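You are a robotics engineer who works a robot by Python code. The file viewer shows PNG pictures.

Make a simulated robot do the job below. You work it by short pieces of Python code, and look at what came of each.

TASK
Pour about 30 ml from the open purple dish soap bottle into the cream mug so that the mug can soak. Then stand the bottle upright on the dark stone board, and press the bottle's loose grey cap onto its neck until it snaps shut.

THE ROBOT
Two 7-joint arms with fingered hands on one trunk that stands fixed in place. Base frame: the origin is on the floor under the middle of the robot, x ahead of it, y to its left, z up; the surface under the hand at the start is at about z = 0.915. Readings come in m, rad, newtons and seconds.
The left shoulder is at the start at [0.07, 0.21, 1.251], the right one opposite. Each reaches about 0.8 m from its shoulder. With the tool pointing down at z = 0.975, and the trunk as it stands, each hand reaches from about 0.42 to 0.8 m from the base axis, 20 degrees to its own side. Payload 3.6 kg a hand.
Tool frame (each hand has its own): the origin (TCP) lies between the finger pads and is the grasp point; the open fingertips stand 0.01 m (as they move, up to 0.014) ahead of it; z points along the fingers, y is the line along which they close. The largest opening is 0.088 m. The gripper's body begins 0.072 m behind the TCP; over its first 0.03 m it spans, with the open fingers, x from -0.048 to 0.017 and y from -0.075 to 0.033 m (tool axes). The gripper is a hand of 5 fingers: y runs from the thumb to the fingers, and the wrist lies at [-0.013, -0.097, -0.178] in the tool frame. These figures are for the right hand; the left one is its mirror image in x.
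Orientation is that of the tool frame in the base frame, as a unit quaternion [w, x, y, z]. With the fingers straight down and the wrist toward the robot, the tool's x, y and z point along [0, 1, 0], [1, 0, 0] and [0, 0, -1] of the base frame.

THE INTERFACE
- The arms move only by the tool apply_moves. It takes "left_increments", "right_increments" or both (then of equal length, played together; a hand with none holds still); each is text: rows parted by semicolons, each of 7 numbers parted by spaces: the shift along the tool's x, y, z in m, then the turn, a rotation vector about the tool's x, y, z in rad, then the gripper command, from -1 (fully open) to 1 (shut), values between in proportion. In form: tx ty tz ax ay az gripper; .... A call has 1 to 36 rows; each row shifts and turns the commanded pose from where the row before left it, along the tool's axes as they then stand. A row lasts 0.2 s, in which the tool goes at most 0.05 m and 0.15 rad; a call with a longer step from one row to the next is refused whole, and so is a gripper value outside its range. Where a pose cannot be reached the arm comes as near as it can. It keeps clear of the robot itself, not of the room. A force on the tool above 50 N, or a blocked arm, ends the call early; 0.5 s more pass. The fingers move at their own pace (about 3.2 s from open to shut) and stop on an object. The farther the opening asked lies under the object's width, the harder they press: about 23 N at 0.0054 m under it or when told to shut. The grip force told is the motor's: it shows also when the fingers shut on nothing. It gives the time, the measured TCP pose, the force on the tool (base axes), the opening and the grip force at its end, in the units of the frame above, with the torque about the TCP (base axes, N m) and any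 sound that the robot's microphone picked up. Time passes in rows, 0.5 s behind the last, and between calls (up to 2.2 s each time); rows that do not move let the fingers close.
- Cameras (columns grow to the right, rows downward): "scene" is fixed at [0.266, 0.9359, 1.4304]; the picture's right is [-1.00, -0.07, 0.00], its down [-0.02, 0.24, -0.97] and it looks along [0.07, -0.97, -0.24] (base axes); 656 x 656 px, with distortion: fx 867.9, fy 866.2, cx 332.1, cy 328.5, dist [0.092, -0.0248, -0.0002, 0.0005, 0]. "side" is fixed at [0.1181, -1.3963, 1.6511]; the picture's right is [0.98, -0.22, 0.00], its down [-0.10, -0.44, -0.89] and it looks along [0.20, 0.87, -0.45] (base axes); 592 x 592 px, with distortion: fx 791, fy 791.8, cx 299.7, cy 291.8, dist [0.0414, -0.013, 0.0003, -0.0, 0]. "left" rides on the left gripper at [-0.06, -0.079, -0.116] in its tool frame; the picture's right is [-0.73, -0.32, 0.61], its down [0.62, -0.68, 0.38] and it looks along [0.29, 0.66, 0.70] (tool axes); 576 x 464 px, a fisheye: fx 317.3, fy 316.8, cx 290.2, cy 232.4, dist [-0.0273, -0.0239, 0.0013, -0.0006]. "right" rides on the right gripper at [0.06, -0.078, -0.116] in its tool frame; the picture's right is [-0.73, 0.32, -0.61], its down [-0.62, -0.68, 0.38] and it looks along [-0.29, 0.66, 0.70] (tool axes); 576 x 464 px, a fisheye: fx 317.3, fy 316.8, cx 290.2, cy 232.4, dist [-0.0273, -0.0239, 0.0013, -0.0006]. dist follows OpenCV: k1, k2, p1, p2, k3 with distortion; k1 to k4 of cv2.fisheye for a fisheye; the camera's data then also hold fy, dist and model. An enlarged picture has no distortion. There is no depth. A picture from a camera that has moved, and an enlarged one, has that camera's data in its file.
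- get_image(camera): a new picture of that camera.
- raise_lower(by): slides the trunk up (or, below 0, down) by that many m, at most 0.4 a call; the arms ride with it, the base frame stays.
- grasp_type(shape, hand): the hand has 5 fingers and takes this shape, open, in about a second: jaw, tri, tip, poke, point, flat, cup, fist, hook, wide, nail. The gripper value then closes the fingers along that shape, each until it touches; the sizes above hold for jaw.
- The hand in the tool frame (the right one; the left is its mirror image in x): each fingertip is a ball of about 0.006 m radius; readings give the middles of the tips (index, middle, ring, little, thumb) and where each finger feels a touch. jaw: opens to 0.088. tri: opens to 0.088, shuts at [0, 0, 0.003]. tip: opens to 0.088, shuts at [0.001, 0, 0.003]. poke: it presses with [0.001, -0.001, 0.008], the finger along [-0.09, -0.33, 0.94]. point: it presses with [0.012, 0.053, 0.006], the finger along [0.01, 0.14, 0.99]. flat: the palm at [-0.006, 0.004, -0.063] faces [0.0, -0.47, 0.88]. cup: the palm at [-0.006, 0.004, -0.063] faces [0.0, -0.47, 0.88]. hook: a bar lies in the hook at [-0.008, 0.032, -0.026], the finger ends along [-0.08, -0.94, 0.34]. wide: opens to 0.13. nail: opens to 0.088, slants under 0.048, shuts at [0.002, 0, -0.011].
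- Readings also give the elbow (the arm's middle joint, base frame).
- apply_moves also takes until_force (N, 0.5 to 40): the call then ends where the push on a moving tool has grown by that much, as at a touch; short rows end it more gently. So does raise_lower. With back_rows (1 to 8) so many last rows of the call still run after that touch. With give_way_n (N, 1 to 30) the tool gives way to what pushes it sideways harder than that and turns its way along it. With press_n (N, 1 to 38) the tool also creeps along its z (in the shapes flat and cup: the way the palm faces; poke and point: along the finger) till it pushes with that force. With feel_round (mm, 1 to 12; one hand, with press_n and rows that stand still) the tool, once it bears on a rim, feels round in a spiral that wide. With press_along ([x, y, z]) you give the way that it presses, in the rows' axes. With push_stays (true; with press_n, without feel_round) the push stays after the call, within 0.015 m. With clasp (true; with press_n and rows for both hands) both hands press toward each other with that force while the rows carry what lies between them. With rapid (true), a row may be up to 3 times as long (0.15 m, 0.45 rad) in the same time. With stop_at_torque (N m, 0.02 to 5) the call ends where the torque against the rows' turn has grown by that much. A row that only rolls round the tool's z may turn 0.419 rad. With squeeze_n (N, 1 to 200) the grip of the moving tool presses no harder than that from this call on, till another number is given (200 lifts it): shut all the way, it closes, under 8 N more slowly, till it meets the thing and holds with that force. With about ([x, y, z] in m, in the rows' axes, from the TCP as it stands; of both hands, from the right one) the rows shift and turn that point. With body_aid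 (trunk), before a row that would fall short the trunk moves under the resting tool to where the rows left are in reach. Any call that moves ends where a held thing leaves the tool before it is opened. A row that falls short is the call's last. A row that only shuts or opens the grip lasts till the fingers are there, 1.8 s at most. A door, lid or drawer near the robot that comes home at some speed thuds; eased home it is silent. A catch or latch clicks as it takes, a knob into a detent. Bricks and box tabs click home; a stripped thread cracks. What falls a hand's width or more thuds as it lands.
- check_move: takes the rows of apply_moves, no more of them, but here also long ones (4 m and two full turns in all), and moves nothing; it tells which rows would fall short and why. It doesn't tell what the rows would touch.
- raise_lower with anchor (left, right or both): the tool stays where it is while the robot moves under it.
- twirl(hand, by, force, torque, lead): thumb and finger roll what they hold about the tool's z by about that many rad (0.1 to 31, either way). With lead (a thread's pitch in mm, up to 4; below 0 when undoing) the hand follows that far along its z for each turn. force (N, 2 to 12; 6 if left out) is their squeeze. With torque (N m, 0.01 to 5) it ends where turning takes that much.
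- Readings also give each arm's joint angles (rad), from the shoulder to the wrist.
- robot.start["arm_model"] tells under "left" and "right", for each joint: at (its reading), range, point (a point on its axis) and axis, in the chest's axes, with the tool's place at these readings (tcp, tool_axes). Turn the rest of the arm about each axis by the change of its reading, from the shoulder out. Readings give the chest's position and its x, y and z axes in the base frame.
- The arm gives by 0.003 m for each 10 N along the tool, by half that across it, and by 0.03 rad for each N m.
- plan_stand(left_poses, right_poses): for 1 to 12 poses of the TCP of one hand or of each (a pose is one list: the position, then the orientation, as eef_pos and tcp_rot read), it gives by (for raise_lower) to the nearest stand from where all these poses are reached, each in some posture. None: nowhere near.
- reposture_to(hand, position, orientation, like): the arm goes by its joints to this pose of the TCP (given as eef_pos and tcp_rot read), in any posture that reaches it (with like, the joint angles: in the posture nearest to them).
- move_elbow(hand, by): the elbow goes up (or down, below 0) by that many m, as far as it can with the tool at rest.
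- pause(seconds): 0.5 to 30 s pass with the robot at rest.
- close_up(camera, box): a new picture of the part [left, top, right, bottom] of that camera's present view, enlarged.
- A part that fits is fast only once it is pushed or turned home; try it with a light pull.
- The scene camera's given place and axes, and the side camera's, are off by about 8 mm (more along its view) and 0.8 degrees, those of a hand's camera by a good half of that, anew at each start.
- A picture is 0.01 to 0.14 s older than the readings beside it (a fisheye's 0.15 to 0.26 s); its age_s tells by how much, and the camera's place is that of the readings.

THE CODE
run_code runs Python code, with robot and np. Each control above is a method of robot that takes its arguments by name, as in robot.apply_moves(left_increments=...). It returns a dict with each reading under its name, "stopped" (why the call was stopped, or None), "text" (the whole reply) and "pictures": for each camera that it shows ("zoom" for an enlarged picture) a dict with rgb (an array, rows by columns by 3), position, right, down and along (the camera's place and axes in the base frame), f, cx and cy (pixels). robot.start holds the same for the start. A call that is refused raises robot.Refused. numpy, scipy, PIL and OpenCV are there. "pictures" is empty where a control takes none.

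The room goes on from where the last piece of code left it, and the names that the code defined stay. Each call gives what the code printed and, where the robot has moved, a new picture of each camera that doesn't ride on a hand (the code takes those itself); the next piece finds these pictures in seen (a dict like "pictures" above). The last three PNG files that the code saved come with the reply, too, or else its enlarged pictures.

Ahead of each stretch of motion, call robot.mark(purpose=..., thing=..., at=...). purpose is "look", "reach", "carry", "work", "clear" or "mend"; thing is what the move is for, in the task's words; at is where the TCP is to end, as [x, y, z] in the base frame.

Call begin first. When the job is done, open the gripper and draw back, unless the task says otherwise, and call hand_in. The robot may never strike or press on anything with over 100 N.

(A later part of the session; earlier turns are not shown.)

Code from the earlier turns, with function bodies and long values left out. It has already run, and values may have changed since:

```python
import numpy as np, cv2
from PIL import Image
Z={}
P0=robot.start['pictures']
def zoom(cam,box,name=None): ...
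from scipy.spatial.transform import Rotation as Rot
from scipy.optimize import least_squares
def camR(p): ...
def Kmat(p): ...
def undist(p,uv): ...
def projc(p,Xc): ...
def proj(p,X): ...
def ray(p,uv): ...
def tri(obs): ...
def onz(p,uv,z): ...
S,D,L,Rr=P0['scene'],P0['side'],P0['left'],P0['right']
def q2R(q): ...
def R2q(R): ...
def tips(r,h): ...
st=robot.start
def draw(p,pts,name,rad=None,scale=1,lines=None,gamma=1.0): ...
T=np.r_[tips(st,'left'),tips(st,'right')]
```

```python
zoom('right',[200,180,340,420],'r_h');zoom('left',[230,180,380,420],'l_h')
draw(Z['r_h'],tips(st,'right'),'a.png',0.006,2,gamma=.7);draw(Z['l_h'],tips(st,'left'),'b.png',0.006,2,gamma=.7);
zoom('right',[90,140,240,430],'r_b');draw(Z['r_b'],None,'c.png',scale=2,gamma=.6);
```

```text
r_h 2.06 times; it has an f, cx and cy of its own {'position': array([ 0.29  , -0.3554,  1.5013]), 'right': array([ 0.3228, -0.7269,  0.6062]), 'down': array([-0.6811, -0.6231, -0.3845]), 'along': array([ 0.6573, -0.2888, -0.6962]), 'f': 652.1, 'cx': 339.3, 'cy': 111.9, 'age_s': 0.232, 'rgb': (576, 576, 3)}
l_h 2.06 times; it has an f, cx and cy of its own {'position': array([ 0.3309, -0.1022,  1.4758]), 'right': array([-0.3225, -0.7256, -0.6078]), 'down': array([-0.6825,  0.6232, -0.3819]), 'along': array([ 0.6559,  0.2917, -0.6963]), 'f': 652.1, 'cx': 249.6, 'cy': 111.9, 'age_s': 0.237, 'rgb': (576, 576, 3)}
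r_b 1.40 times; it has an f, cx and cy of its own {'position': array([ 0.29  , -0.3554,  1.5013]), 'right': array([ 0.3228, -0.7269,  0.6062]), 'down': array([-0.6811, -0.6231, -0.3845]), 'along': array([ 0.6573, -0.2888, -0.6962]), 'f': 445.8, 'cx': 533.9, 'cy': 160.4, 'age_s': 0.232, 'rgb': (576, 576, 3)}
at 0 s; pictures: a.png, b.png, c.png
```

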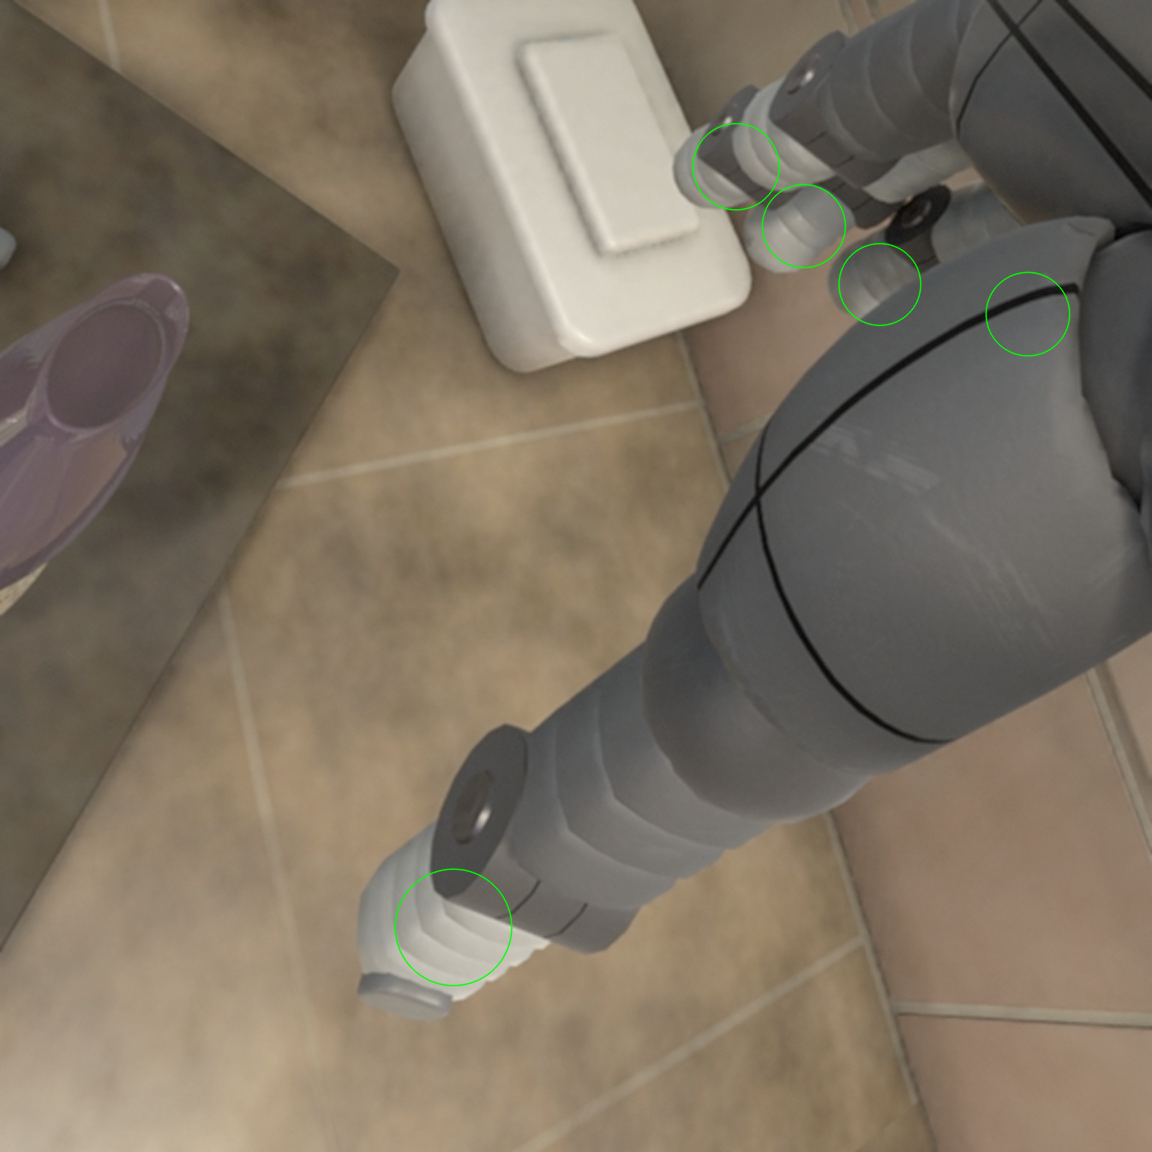

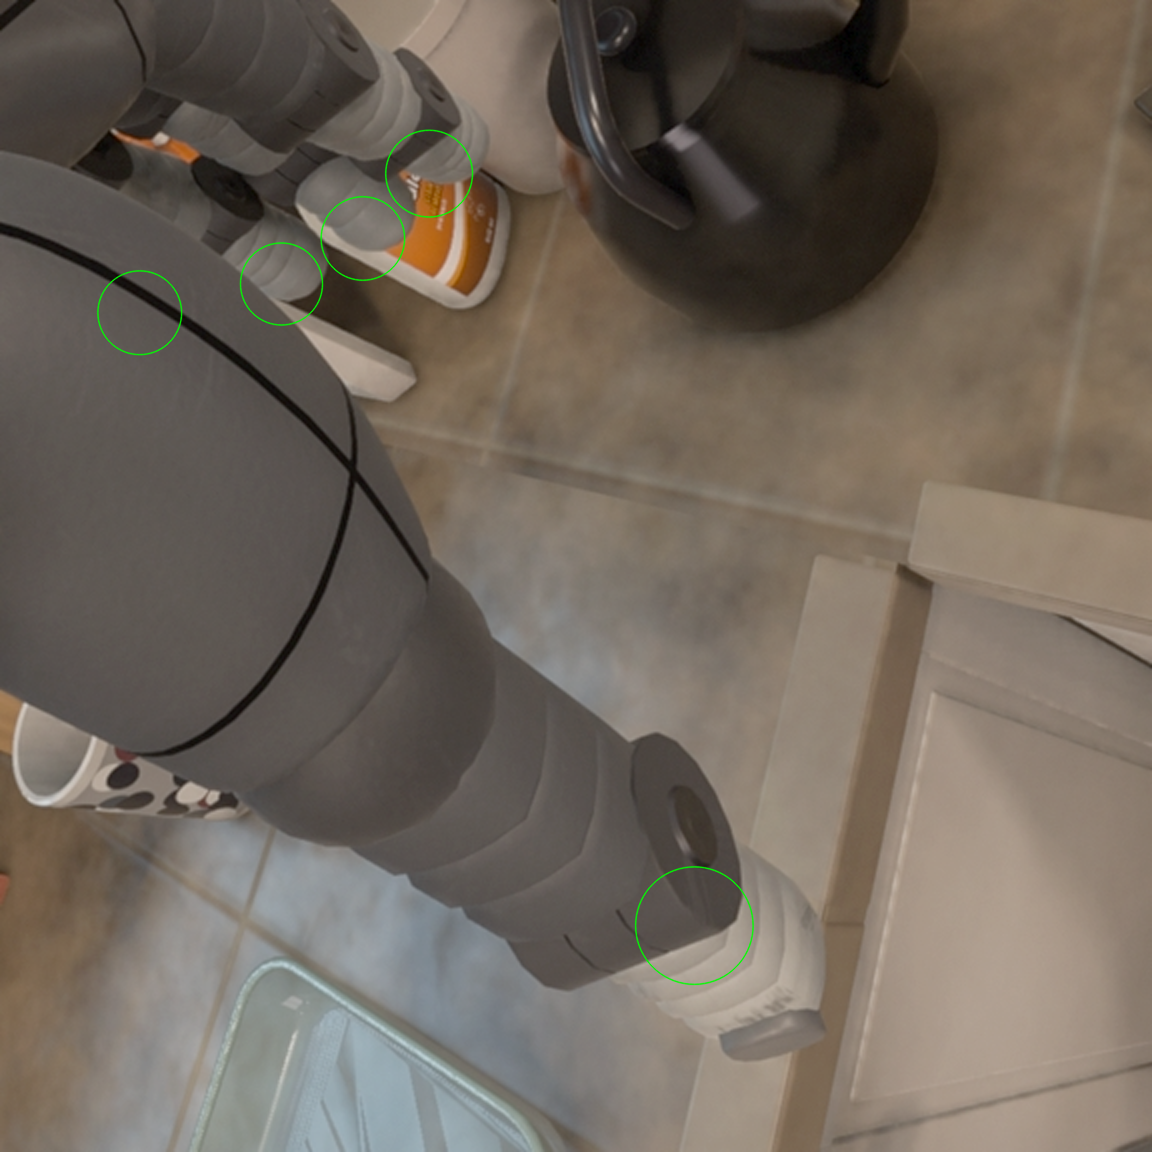

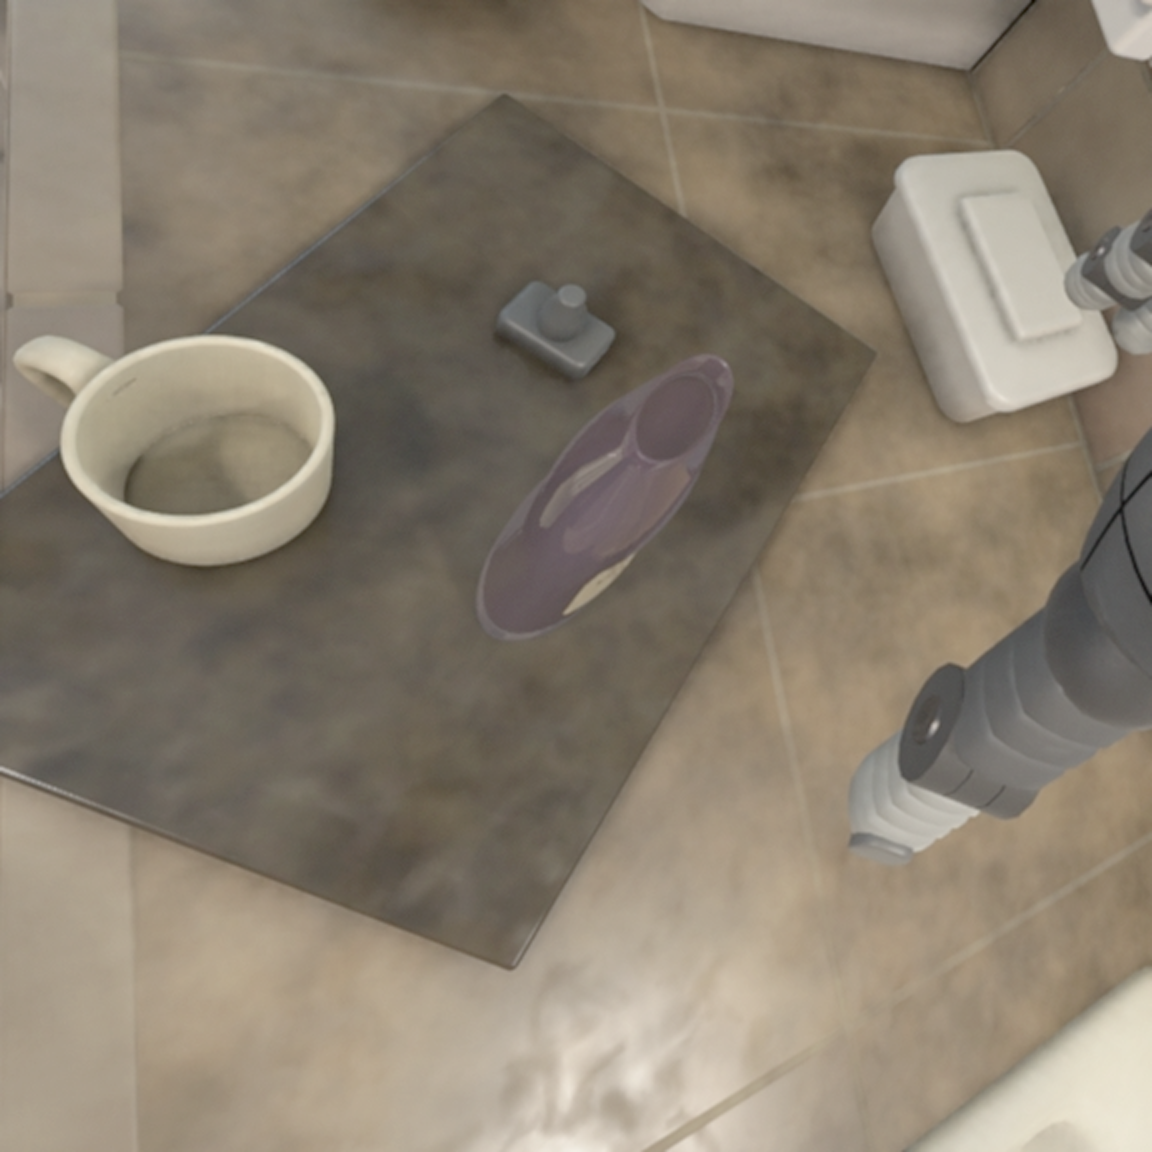

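```python
def cname(p):
    pos=np.array(p['position'])
    if np.linalg.norm(pos-S['position'])<1e-3: return 'scene'
    if np.linalg.norm(pos-D['position'])<1e-3: return 'side'
    return p['cam']
for k,p in Z.items(): p['cam']={'s':'scene','d':'side','r':'right','l':'left'}[k[0]]
for k,p in P0.items(): p['cam']=k
def zoom(cam,box,name=None):
    r=robot.close_up(camera=cam,box=[int(round(b)) for b in box]); p=r['pictures']['zoom']; p['cam']=cam
    if name: Z[name]=p
    return p
CN=['scene','side','left','right']
CAL={c:np.zeros(6) for c in CN}
def cor(p,cal=None):
    c=(cal or CAL)[cname(p)]; R=camR(p); q=dict(p)
    q['position']=np.array(p['position'])+R@c[:3]; R2=R@Rot.from_rotvec(c[3:]).as_matrix()
    q['right'],q['down'],q['along']=R2.T; q['cam']=cname(p); return q
h=lambda u,v:((u+.5)/2-.5,(v+.5)/2-.5)
OBS={ # name: list of (pic,uv,sigma m)
'captip':[(Z['s_cap'],(225,121),.0004),(Z['d_cap'],(289,110),.0004),(Z['r1'],(289,64),.0004),(Z['l1'],(169.5,118),.0006)],
'A':[(Z['s_b1'],(110,521),.001),(Z['d_b'],(421,161.5),.001),(L,(435,205),.002),(Z['r_b'],h(504,93),.001)],
'B':[(Z['s_b1'],(395,97),.001),(Z['d_b'],(571,325),.001),(L,(521.5,115),.002),(Z['r_b'],h(878,352),.001)],
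'C':[(Z['s_b2'],(422,87),.001),(Z['d_b'],(91,409),.001),(Z['r_b'],h(515,966),.0015)],
'Dd':[(Z['s_b2'],(457,562),.001),(Z['d_b'],(18.5,222),.001),(L,(558,367),.003)],
'neck':[(Z['s_neck'],(332,202),.0004),(Z['d_neck'],(286,161),.0004)],
'mug':[(Z['s_mug'],(441,146),.0007),(Z['d1'],(152,244),.0007)],
}
def tw(r,hh,v): return np.array(r[hh+'_eef_pos'])+q2R(r[hh+'_tcp_rot'])@np.array(v)
th=[0,-.05,.001]
KN=[(Z['s_h'],h(764,924),tw(st,'left',th),.001),(Z['s_h'],h(1108,706),tw(st,'right',th),.001),
(Z['d_h'],h(133,520),tw(st,'left',th),.001),(Z['d_h'],h(314,897),tw(st,'right',th),.001),
(Z['r_h'],h(418,935),tw(st,'right',th),.001),(Z['r_h'],h(716,168),tw(st,'right',[.005,.049,.002]),.001),(Z['r_h'],h(787,232),tw(st,'right',[-.009,.05,.003]),.001),
(Z['l_h'],h(765,960),tw(st,'left',th),.001),(Z['l_h'],h(446,141),tw(st,'left',[-.005,.049,.002]),.001),(Z['l_h'],h(372,210),tw(st,'left',[.009,.05,.003]),.001)]
def raycache(p,uv): return (cname(p),np.array(p['position']),camR(p),undist(p,uv)[0])
def rres(rc,cal,X):
    n,o,R,d=rc;c=cal[n]; o2=o+R@c[:3]; R2=R@Rot.from_rotvec(c[3:]).as_matrix()
    v=R2.T@(X-o2); e1=np.cross(d,[0,1,0]);e1/=np.linalg.norm(e1);e2=np.cross(d,e1)
    return np.array([v@e1,v@e2])
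def BA(verbose=True):
    global CAL,PT
    names=list(OBS); X0=np.array([tri([(cor(p),uv) for p,uv,s in OBS[n]])[0] for n in names])
    oc={n:[(raycache(p,uv),s) for p,uv,s in OBS[n]] for n in names}; kc=[(raycache(p,uv),X,s) for p,uv,X,s in KN]
    def f(x):
        cal={c:x[6*i:6*i+6] for i,c in enumerate(CN)}; X=dict(zip(names,x[24:].reshape(-1,3))); r=[]
        for c in CN:
            k=1 if c in('scene','side') else .55
            r+=list(cal[c]/(k*np.array([.005,.005,.009,.008,.008,.008])))
        for n in names:
            for rc,s in oc[n]: r+=list(rres(rc,cal,X[n])/s)
        for rc,Xk,s in kc: r+=list(rres(rc,cal,Xk)/s)
        zs=np.array([X[n][2] for n in('A','B','C','Dd')]); r+=list((zs-zs.mean())/.0004)
        return np.array(r)
    so=least_squares(f,np.r_[np.concatenate([CAL[c] for c in CN]),X0.ravel()])
    x=so.x; CAL={c:x[6*i:6*i+6] for i,c in enumerate(CN)}; PT=dict(zip(names,x[24:].reshape(-1,3)))
    sd=np.sqrt(np.diag(np.linalg.inv(so.jac.T@so.jac)))
    if verbose:
        print('cost',2*so.cost,len(so.fun)-len(x))
        for c in CN: print(c,CAL[c])
        for i,n in enumerate(names): print(n,PT[n],'sd',sd[24+3*i:27+3*i],[np.round(1000*np.linalg.norm(rres(rc,CAL,PT[n])),1) for rc,s in oc[n]])
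        print([np.round(1000*rres(rc,CAL,X),1) for rc,X,s in kc])
BA()
print(np.linalg.norm(PT['A']-PT['B']),np.linalg.norm(PT['C']-PT['Dd']),np.linalg.norm(PT['A']-PT['Dd']),np.linalg.norm(PT['C']-PT['B']))
```

```text
cost 84.42150937088168 47
scene [ 0.0069 -0.0071  0.0115 -0.0088 -0.0138 -0.0143]
side [-0.0007  0.0025 -0.0057 -0.0053 -0.0047  0.0108]
left [-0.0028  0.0027  0.0082 -0.0023 -0.0005  0.0008]
right [ 0.0039 -0.0019 -0.0002 -0.0104 -0.0087  0.0032]
captip [ 0.5344 -0.2891  0.9924] sd [0.0013 0.0014 0.002 ] [np.float64(0.2), np.float64(0.1), np.float64(0.1), np.float64(0.5)]
A [ 0.6524 -0.1638  0.9306] sd [0.002  0.0018 0.0024] [np.float64(1.5), np.float64(0.8), np.float64(4.2), np.float64(1.1)]
B [ 0.6664 -0.4608  0.9315] sd [0.0021 0.0019 0.0024] [np.float64(2.2), np.float64(2.0), np.float64(1.7), np.float64(1.0)]
C [ 0.2675 -0.4755  0.9311] sd [0.0012 0.0019 0.0024] [np.float64(0.7), np.float64(1.3), np.float64(2.5)]
Dd [ 0.2543 -0.1802  0.9303] sd [0.0012 0.0021 0.0024] [np.float64(1.9), np.float64(2.3), np.float64(3.1)]
neck [ 0.4349 -0.3687  1.182 ] sd [0.0008 0.0016 0.0011] [np.float64(0.0), np.float64(0.0)]
mug [ 0.383  -0.2329  1.0242] sd [0.0009 0.0018 0.0019] [np.float64(0.1), np.float64(0.1)]
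[array([-0.8, -0.6]), array([-0.4,  0.7]), array([ 0.5, -1.1]), array([0.5, 1. ]), array([-1.3,  1. ]), array([-0.4, -0.2]), array([0. , 0.5]), array([1.3, 0.7]), array([-0.2, -0.7]), array([-0.7, -0. ])]
0.2972655805618573 0.2955927385442554 0.39842476370358315 0.3991521746307229
at 0 s; pictures: none, as the robot has not moved
```

```python
zoom('right',[135,235,187,287],'r_neck');zoom('right',[105,212,149,256],'r_cap');zoom('left',[495,177,539,221],'l_cap')
draw(Z['r_neck'],None,'a.png',scale=2,gamma=.6);draw(Z['r_cap'],None,'b.png',scale=2,gamma=.6);draw(Z['l_cap'],None,'c.png',scale=2,gamma=.6);
```

```text
at 0 s; pictures: a.png, b.png, c.png
```

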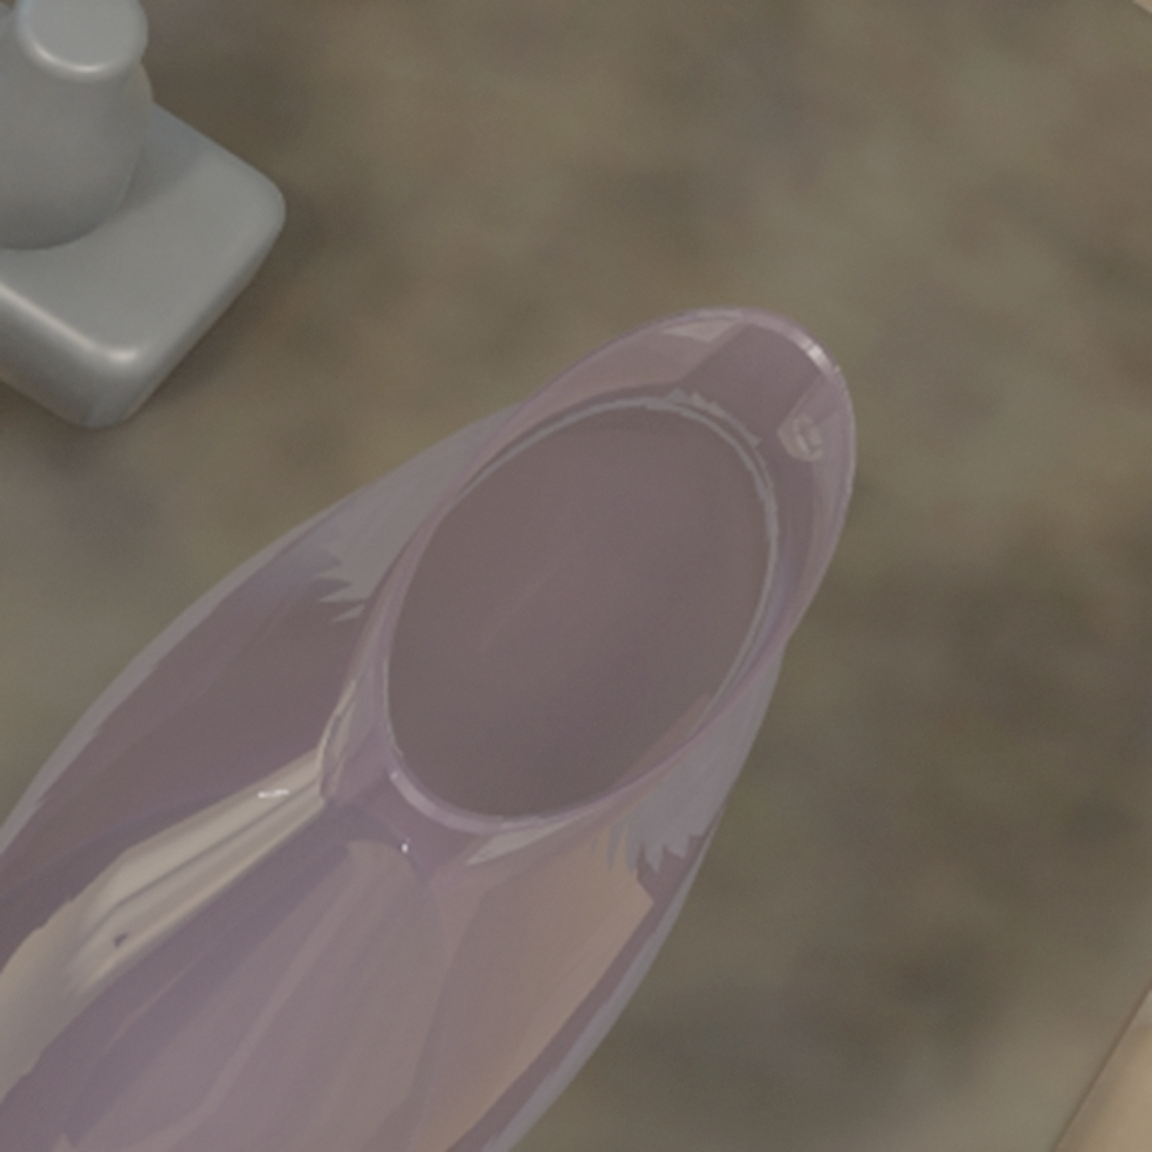

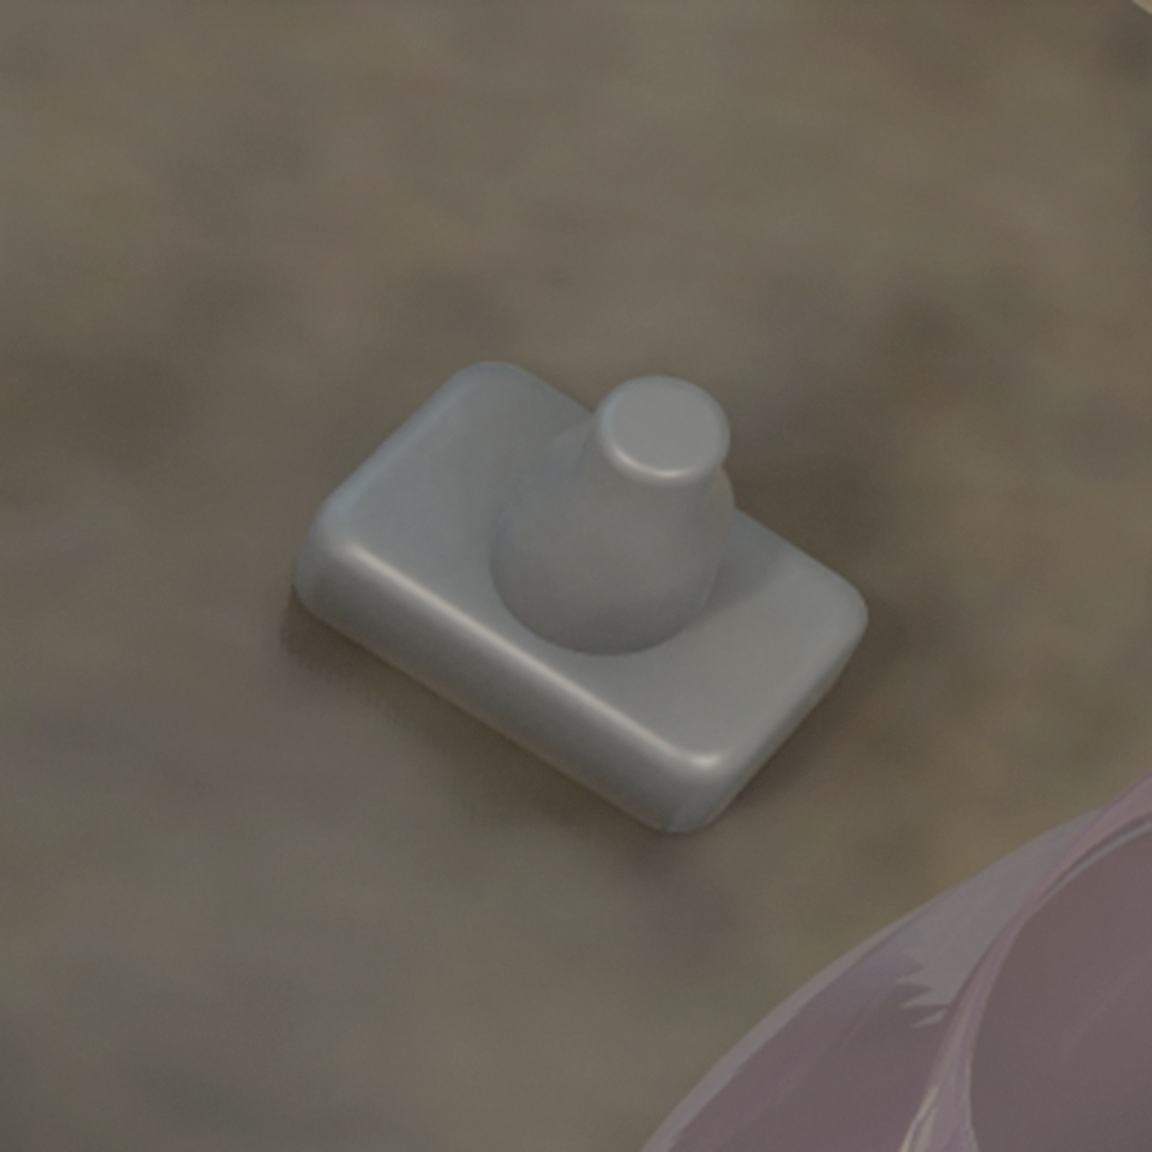

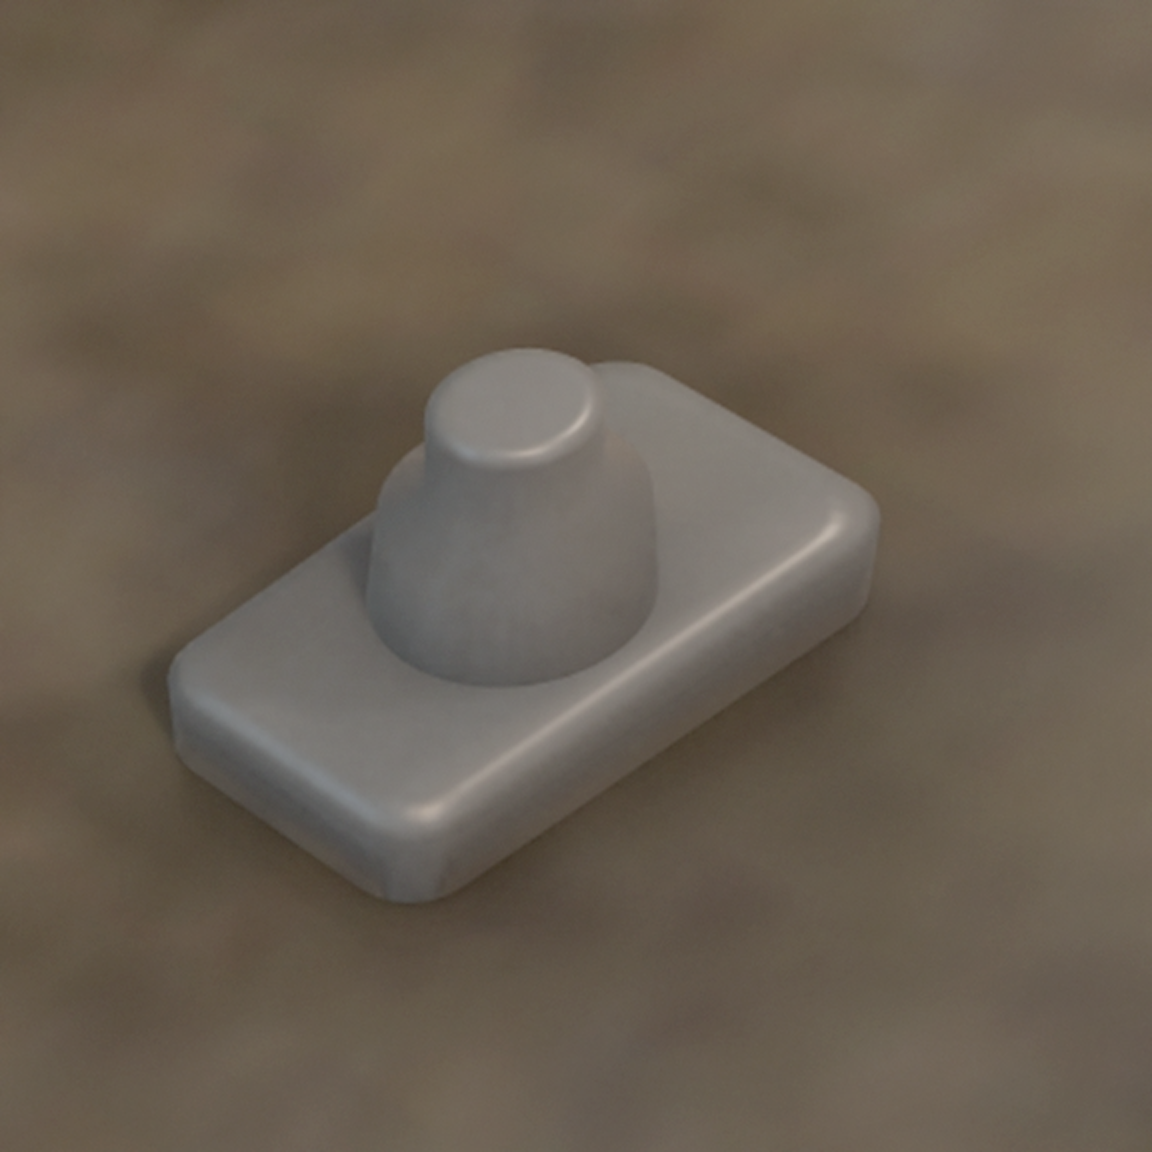

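```python
def fit_ell(P):
    P=np.array(P)[:,:2]
    def f(x):
        c,s=np.cos(x[4]),np.sin(x[4]);d=P-x[:2];u=d@[c,s];v=d@[-s,c]
        return (np.hypot(u/x[2],v/x[3])-1)*np.sqrt(x[2]*x[3])
    r=np.linalg.norm(P-P.mean(0),axis=1).mean()
    so=least_squares(f,np.r_[P.mean(0),r*1.2,r*.8,0.]); return so.x,np.abs(so.fun).max()
nk=[h(*a) for a in [(735,307),(800,324),(845,380),(856,450),(835,555),(785,645),(700,738),(610,805),(490,833),(420,808),(384,755),(380,680),(410,560),(470,470),(525,402),(600,347),(670,316)]]
e,_=fit_ell([onz(cor(Z['r_neck']),a,1.1815) for a in nk]);print(e,np.degrees(e[4]),_)
OBS['neck'].append((Z['r_neck'],proj(cor(Z['r_neck']),[e[0],e[1],1.1815])[0],.0005))
mr=[(208,265),(222,222),(265,186),(345,164.5),(410,175),(455,208),(467,250),(445,296),(400,330),(320,346),(260,336),(222,305)]
e2,_=fit_ell([onz(cor(Z['r_mug']),a,1.023) for a in mr]);print(e2,_)
OBS['mug'].append((Z['r_mug'],proj(cor(Z['r_mug']),[e2[0],e2[1],1.023])[0],.0008))
ml=[(226,345),(245,304),(290,280),(340,273),(410,284),(470,320),(497,375),(480,417),(440,440),(390,447),(320,437),(270,412),(237,378)]
e3,_=fit_ell([onz(cor(Z['l1']),a,1.023) for a in ml]);print(e3,_)
OBS['mug'].append((Z['l1'],proj(cor(Z['l1']),[e3[0],e3[1],1.023])[0],.0008))
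OBS['captip'][2]=(Z['r_cap'],h(662,428),.0003);OBS['captip'][3]=(Z['l_cap'],h(514,405),.0003)
BA()
e,_=fit_ell([onz(cor(Z['r_neck']),a,PT['neck'][2]) for a in nk]);print(e,np.degrees(e[4]),_)
ZB=np.mean([PT[n][2] for n in('A','B','C','Dd')])
for nm,pts,z in [('r_cap',[(320,618),(655,826)],ZB),('r_cap',[(520,368),(845,580),(335,493),(460,371)],ZB+.018),('l_cap',[(455,891),(850,621),(190,768),(370,890)],ZB),('l_cap',[(195,641),(372,516),(660,372),(860,487)],ZB+.018)]:
    X=np.array([onz(cor(Z[nm]),h(*a),z) for a in pts])
    for i in range(0,len(X),2):
        d=X[i+1]-X[i];d/=np.linalg.norm(d);n=np.array([-d[1],d[0],0])
        print(nm,np.degrees(np.arctan2(d[1],d[0])),(X[i]-PT['captip'])@n)
```

```text
[ 0.435  -0.368   0.024   0.013   0.0244] 1.3967394077049629 0.0002935689072639714
[ 0.383  -0.2324  0.0403  0.0396  0.4474] 0.00045504924693167434
[ 0.3826 -0.2319  0.0403  0.0405  0.5425] 0.00040022603406293547
cost 84.54457948500347 53
scene [ 0.007  -0.007   0.0103 -0.009  -0.0139 -0.0142]
side [-0.0012  0.002  -0.0061 -0.0056 -0.0044  0.0108]
left [-0.0027  0.0026  0.0083 -0.0031 -0.0008  0.0002]
right [ 0.004  -0.0019 -0.0003 -0.0101 -0.0093  0.004 ]
captip [ 0.5346 -0.2888  0.9921] sd [0.0013 0.0012 0.002 ] [np.float64(0.2), np.float64(0.1), np.float64(0.0), np.float64(0.1)]
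A [ 0.6528 -0.1633  0.9302] sd [0.0019 0.0017 0.0023] [np.float64(1.4), np.float64(0.8), np.float64(4.4), np.float64(0.9)]
B [ 0.6667 -0.4604  0.9311] sd [0.002  0.0018 0.0023] [np.float64(2.1), np.float64(2.0), np.float64(1.5), np.float64(1.0)]
C [ 0.2675 -0.475   0.9307] sd [0.0012 0.0019 0.0023] [np.float64(0.7), np.float64(1.3), np.float64(2.5)]
Dd [ 0.2543 -0.1798  0.9299] sd [0.0012 0.002  0.0023] [np.float64(2.0), np.float64(2.2), np.float64(2.9)]
neck [ 0.435  -0.3679  1.1818] sd [0.0008 0.0009 0.0011] [np.float64(0.1), np.float64(0.1), np.float64(0.1)]
mug [ 0.383  -0.232   1.0238] sd [0.0009 0.0013 0.0018] [np.float64(0.2), np.float64(0.3), np.float64(0.2), np.float64(0.5)]
[array([-0.9, -0.5]), array([-0.4,  0.8]), array([ 0.4, -1.2]), array([0.3, 0.9]), array([-1.3,  1. ]), array([-0.3, -0.2]), array([0.1, 0.4]), array([1.3, 0.6]), array([-0.2, -0.7]), array([-0.7, -0. ])]
[ 0.435  -0.3678  0.024   0.013   0.0243] 1.3918483538301756 0.0002934518196996034
r_cap -87.80532141025 -0.015732290468722876
r_cap -87.90337544908459 0.01718405892625325
r_cap 1.4245994534920023 0.026443819987455222
l_cap -88.4633230657655 -0.016101678126696245
l_cap -178.07720746640712 -0.02644569740616101
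l_cap -88.87396302631616 0.016960001421404195
l_cap -179.03110925266716 0.02841057435126323
at 0 s; pictures: none, as the robot has not moved
```

```python
zoom('scene',[205,265,375,435],'s_bot');zoom('side',[278,233,444,399],'d_bottle')
draw(Z['s_bot'],None,'a.png',scale=2,gamma=.6);draw(Z['d_bottle'],None,'b.png',scale=2,gamma=.6);draw(Z['d_bot'],None,'c.png',scale=2,gamma=.55);
```

```text
at 0 s; pictures: a.png, b.png, c.png
```

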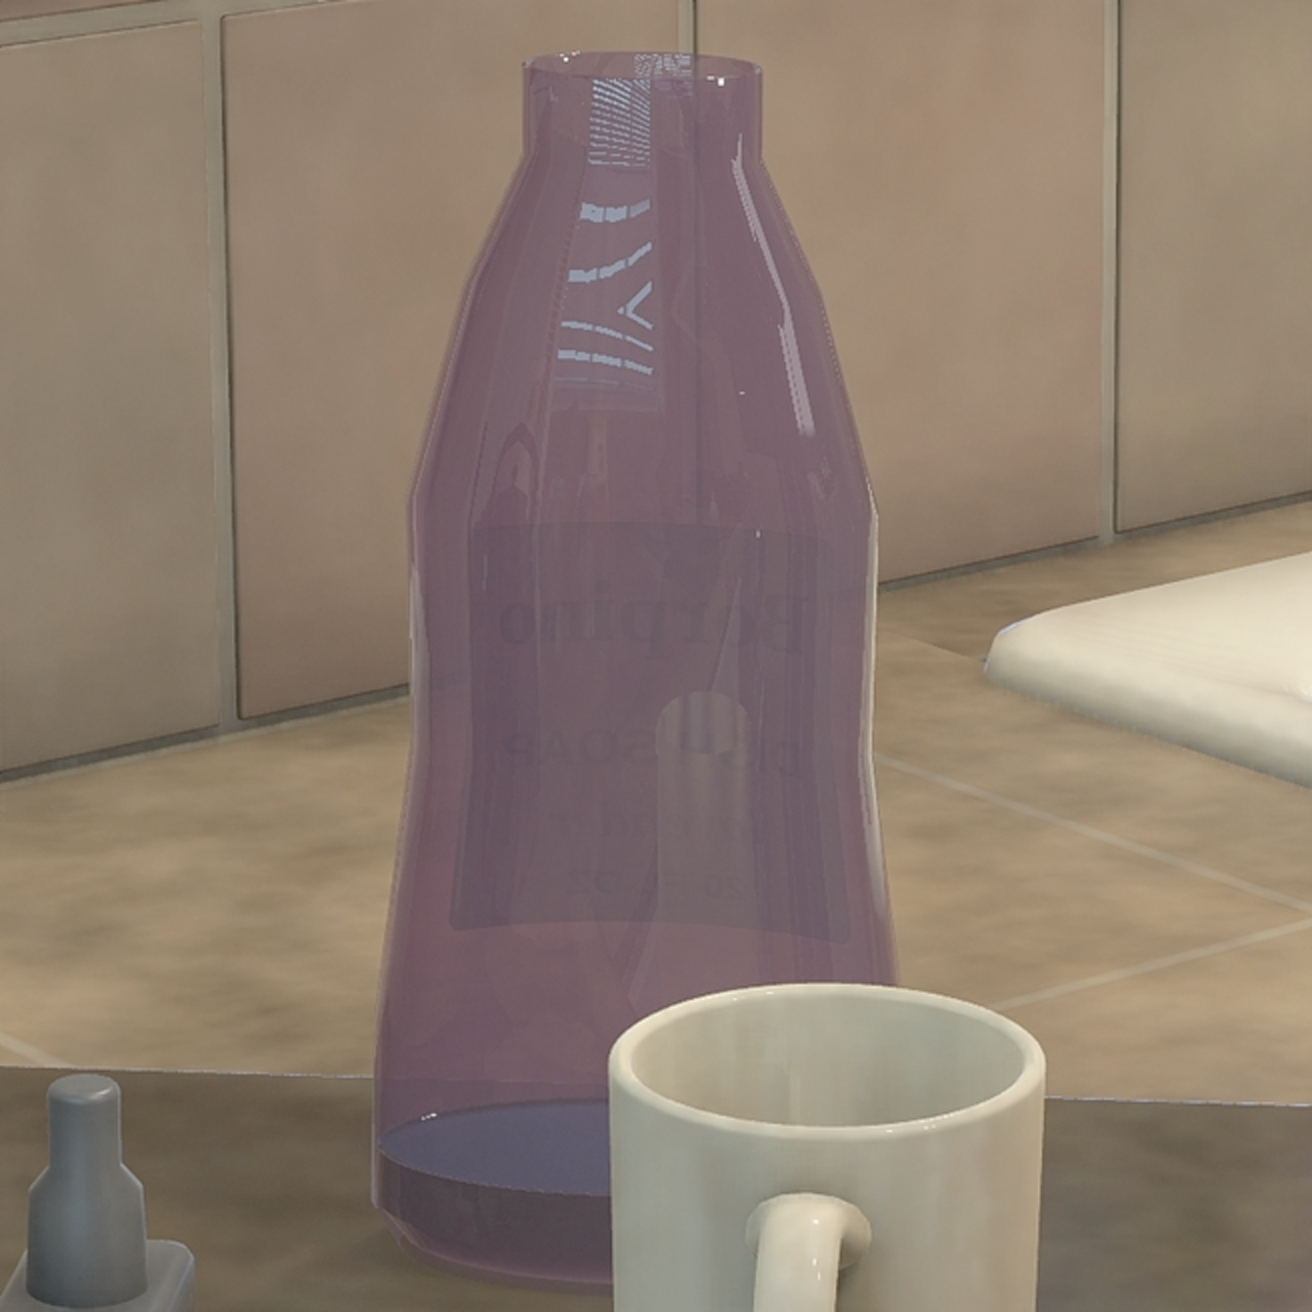

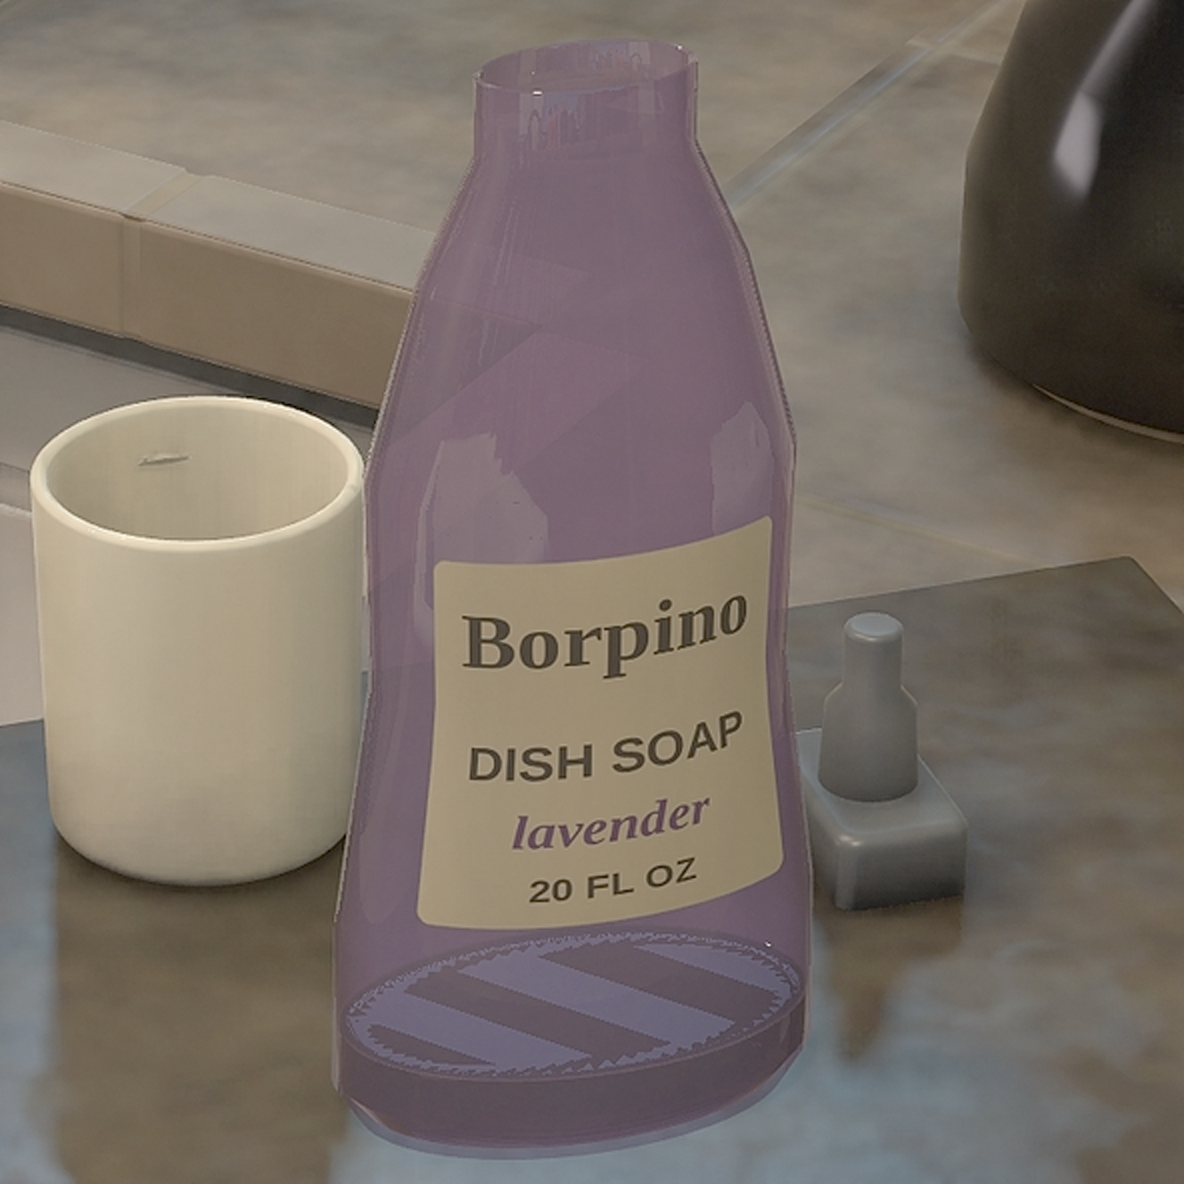

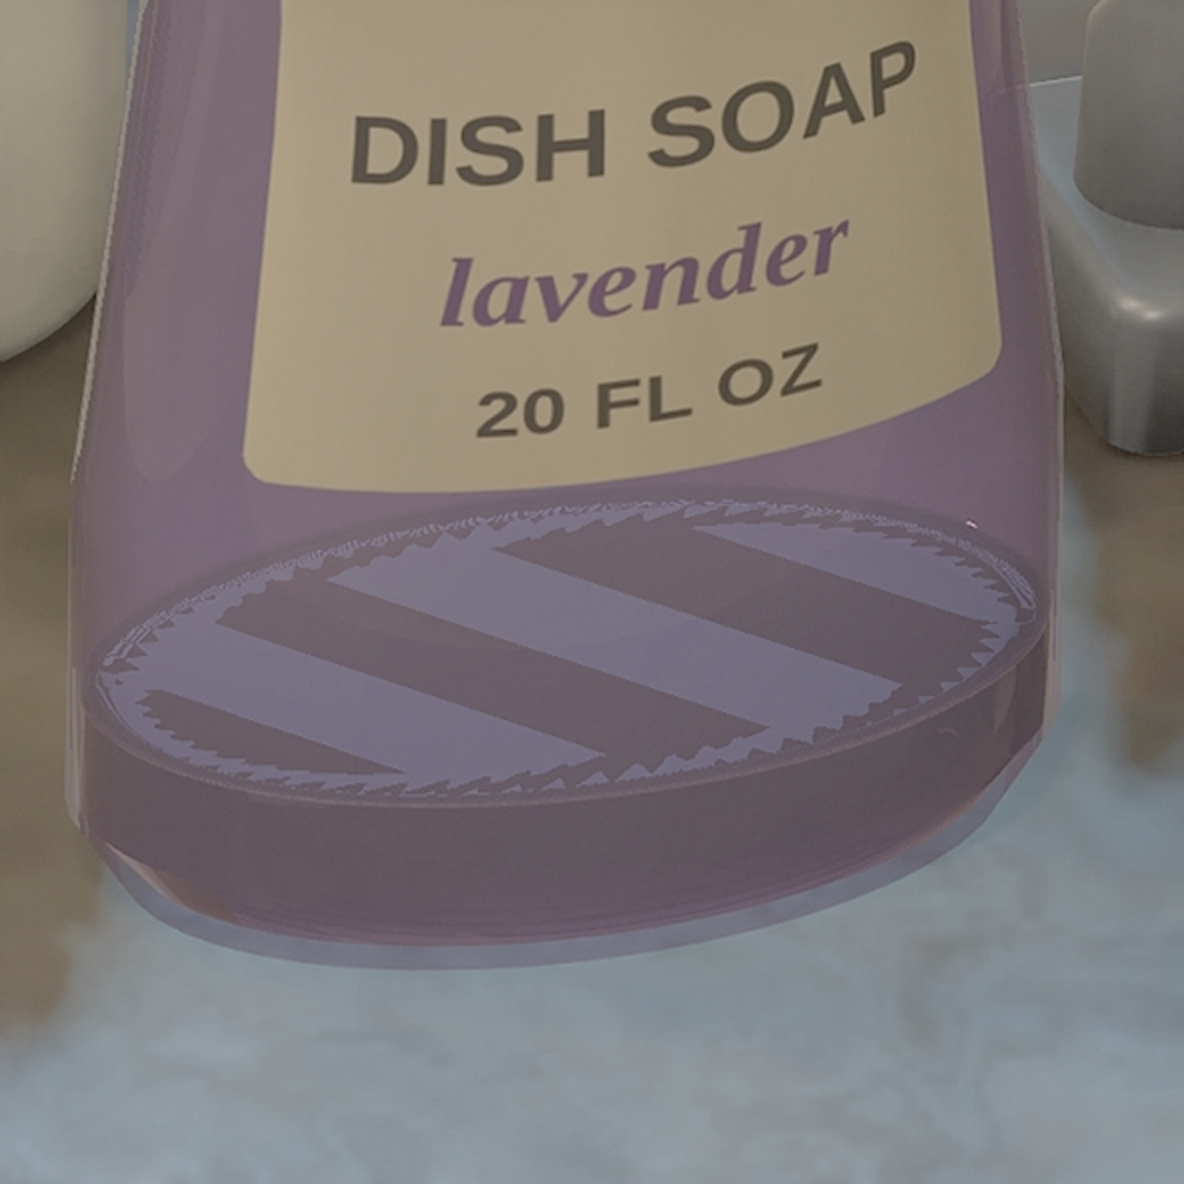

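```python
BY=np.radians(1.4); B0=np.array([0.435,-0.3679,ZB]); ASP=0.013/0.024
Rz=lambda a:Rot.from_rotvec([0,0,a]).as_matrix()
def prof_pt(p,uv):
    o,d=ray(cor(p),uv); Rb=Rz(BY); o=Rb.T@(o-B0)/[1,ASP,1]; d=Rb.T@d/[1,ASP,1]
    t=-(o[:2]@d[:2])/(d[:2]@d[:2]); X=o+t*d; return np.hypot(*X[:2]),X[2]
for a in [(524,66),(522,155),(468,280),(408,495),(411,742),(374,1050),(371,1203),(401,1243),(764,70),(763,162),(818,288),(878,512),(874,757)]: print(a,np.round(prof_pt(Z['s_bot'],h(*a)),4))
for a in [(475,75),(474,160),(421,275),(364,485),(369,700),(334,930),(332,1085),(698,58),(696,138),(749,250),(798,455),(786,660),(812,890),(806,1050)]: print(a,np.round(prof_pt(Z['d_bottle'],h(*a)),4))
lq=[h(*a) for a in [(83,690),(130,757),(250,797),(400,810),(600,795),(800,752),(950,698),(1030,645),(1047,595),(1000,535),(880,497),(700,485),(500,497),(300,545),(160,605)]]
for z in (.018,.02,.022,.024):
    print(z,fit_ell([onz(cor(Z['d_bot']),a,ZB+z) for a in lq]))
bo=[h(*a) for a in [(120,893),(200,942),(320,965),(450,970),(600,958),(800,912),(930,860),(1000,805)]]
for z in(0,.002): print([np.round(np.hypot(*((Rz(BY).T@(onz(cor(Z['d_bot']),a,ZB+z)-B0))/[1,ASP,1])[:2]),4) for a in bo])
bi=[h(*a) for a in [(200,915),(320,940),(450,946),(600,935),(800,892),(930,838)]]
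for z in(0.002,.003,.004): print([np.round(np.hypot(*((Rz(BY).T@(onz(cor(Z['d_bot']),a,ZB+z)-B0))/[1,ASP,1])[:2]),4) for a in bi])
```

```text
(524, 66) [0.0235 0.251 ]
(522, 155) [0.0241 0.2331]
(468, 280) [0.035  0.2075]
(408, 495) [0.0476 0.163 ]
(411, 742) [0.0475 0.1111]
(374, 1050) [0.0559 0.0449]
(371, 1203) [0.0569 0.0115]
(401, 1243) [0.0508 0.0027]
(764, 70) [0.0241 0.251 ]
(763, 162) [0.0239 0.2324]
(818, 288) [0.0349 0.207 ]
(878, 512) [0.0472 0.1611]
(874, 757) [0.0467 0.1097]
(475, 75) [0.0238 0.2511]
(474, 160) [0.0238 0.2317]
(421, 275) [0.0349 0.2061]
(364, 485) [0.047  0.1573]
(369, 700) [0.0456 0.104 ]
(334, 930) [0.0533 0.0457]
(332, 1085) [0.0536 0.0043]
(698, 58) [0.0241 0.2513]
(696, 138) [0.0242 0.2331]
(749, 250) [0.0368 0.2061]
(798, 455) [0.0497 0.1561]
(786, 660) [0.049  0.1052]
(812, 890) [0.0576 0.0449]
(806, 1050) [0.058  0.0019]
0.018 (array([ 0.4385, -0.3647,  0.055 ,  0.0297,  0.0517]), np.float64(0.0007319302896607997))
0.02 (array([ 0.4376, -0.3676,  0.0548,  0.0296,  0.0517]), np.float64(0.0007298496989500861))
0.022 (array([ 0.4366, -0.3706,  0.0547,  0.0295,  0.0517]), np.float64(0.0007277691081790075))
0.024 (array([ 0.4357, -0.3735,  0.0545,  0.0294,  0.0517]), np.float64(0.0007256885176932266))
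[np.float64(0.0507), np.float64(0.0536), np.float64(0.0553), np.float64(0.0565), np.float64(0.0569), np.float64(0.0557), np.float64(0.0555), np.float64(0.0549)]
[np.float64(0.0528), np.float64(0.0574), np.float64(0.06), np.float64(0.0616), np.float64(0.062), np.float64(0.0601), np.float64(0.0588), np.float64(0.0566)]
[np.float64(0.051), np.float64(0.0525), np.float64(0.0536), np.float64(0.0543), np.float64(0.0543), np.float64(0.0541)]
[np.float64(0.0527), np.float64(0.0548), np.float64(0.0562), np.float64(0.0569), np.float64(0.0565), np.float64(0.0556)]
[np.float64(0.0546), np.float64(0.0571), np.float64(0.0588), np.float64(0.0595), np.float64(0.0587), np.float64(0.0572)]
at 0 s; pictures: none, as the robot has not moved
```

```python
cS,cD,cL,cR=[cor(P0[k]) for k in CN]
print('cab corner',tri([(cS,(205,172)),(cR,(310,142))]))
print('cab corner top trim',tri([(cS,(208,143)),(cR,(339,110))]))
print('cab left end',tri([(cD,(466,146)),(cL,(293,18))]))
print('panel foot',tri([(cD,(508,311)),(cL,(394,167)),(cR,(155,132))]))
print('box corner',tri([(cS,(182,350)),(cL,(542,78)),(cR,(266,263))]))
for uv in [(145,566),(300,507),(410,468),(540,422)]: print('edge',onz(cS,uv,.915))
print('faucet top',tri([(cS,(477,142)),(cD,(146,425))]))
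print('faucet spout',tri([(cS,(483,246)),(cD,(147,585))]))
PZ=np.array([0,.008,.045,.107,.160,.207,.2325,.251]);PA=np.array([.051,.0558,.0555,.0472,.0478,.0353,.024,.024])
def mkgrid(wall=.0012,floor=.003):
    g=[];w=[]
    zs=np.arange(floor+.0005,.251,.001); n=41
    u=(np.arange(n)+.5)/n*2-1;U,V=np.meshgrid(u,u);m=U**2+V**2<=1;U=U[m];V=V[m]
    for z in zs:
        a=np.interp(z,PZ,PA)-wall;b=a*ASP
        g.append(np.c_[U*a,V*b,np.full(len(U),z)]);w.append(np.full(len(U),np.pi*a*b*.001/len(U)*1e6))
    return np.concatenate(g),np.concatenate(w)
G,W=mkgrid();print('total',W.sum(),[(z,round(W[G[:,2]<z].sum(),1)) for z in(.019,.020,.021,.022)])
tt=np.linspace(0,2*np.pi,181);RIM=np.c_[.0228*np.cos(tt),.0228*ASP*np.sin(tt),np.full(181,.251)]
def held(up,head=0): return W[G@up<(RIM@up).min()+head].sum()
for az in (0,30,53,70,90):
    out=[]
    for t in range(80,108,2):
        a,tr=np.radians(az),np.radians(t);up=np.array([-np.sin(tr)*np.cos(a),-np.sin(tr)*np.sin(a),np.cos(tr)]);out.append((t,int(held(up))))
    print(az,out)
```

```text
cab corner (array([ 0.568 , -0.4056,  1.3288]), array([0.0002, 0.0002]))
cab corner top trim (array([ 0.5625, -0.3997,  1.3763]), array([0.0045, 0.0045]))
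cab left end (array([ 0.6927, -0.1738,  1.3027]), array([0.0512, 0.0512]))
panel foot (array([ 0.8053, -0.1605,  0.9085]), array([0.0014, 0.0018, 0.0016]))
box corner (array([ 0.6488, -0.5424,  1.001 ]), array([0.0025, 0.0022, 0.0019]))
edge [0.5456 0.0406 0.915 ]
edge [ 0.387  -0.1247  0.915 ]
edge [ 0.2418 -0.2679  0.915 ]
edge [ 0.0239 -0.4853  0.915 ]
faucet top (array([ 0.111 , -0.9896,  1.3548]), array([0.0037, 0.0037]))
faucet spout (array([ 0.0937, -0.9153,  1.1445]), array([0.0021, 0.0021]))
total 853.1668685664915 [(0.019, np.float64(79.7)), (0.02, np.float64(84.8)), (0.021, np.float64(89.8)), (0.022, np.float64(94.9))]
0 [(80, 448), (82, 391), (84, 333), (86, 276), (88, 222), (90, 169), (92, 122), (94, 77), (96, 44), (98, 16), (100, 6), (102, 2), (104, 0), (106, 0)]
30 [(80, 476), (82, 414), (84, 350), (86, 288), (88, 228), (90, 170), (92, 117), (94, 70), (96, 32), (98, 10), (100, 4), (102, 0), (104, 0), (106, 0)]
53 [(80, 542), (82, 468), (84, 393), (86, 316), (88, 242), (90, 171), (92, 107), (94, 52), (96, 14), (98, 4), (100, 0), (102, 0), (104, 0), (106, 0)]
70 [(80, 612), (82, 529), (84, 440), (86, 348), (88, 257), (90, 171), (92, 94), (94, 33), (96, 7), (98, 0), (100, 0), (102, 0), (104, 0), (106, 0)]
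90 [(80, 657), (82, 574), (84, 476), (86, 372), (88, 268), (90, 169), (92, 85), (94, 23), (96, 4), (98, 0), (100, 0), (102, 0), (104, 0), (106, 0)]
at 0 s; pictures: none, as the robot has not moved
```

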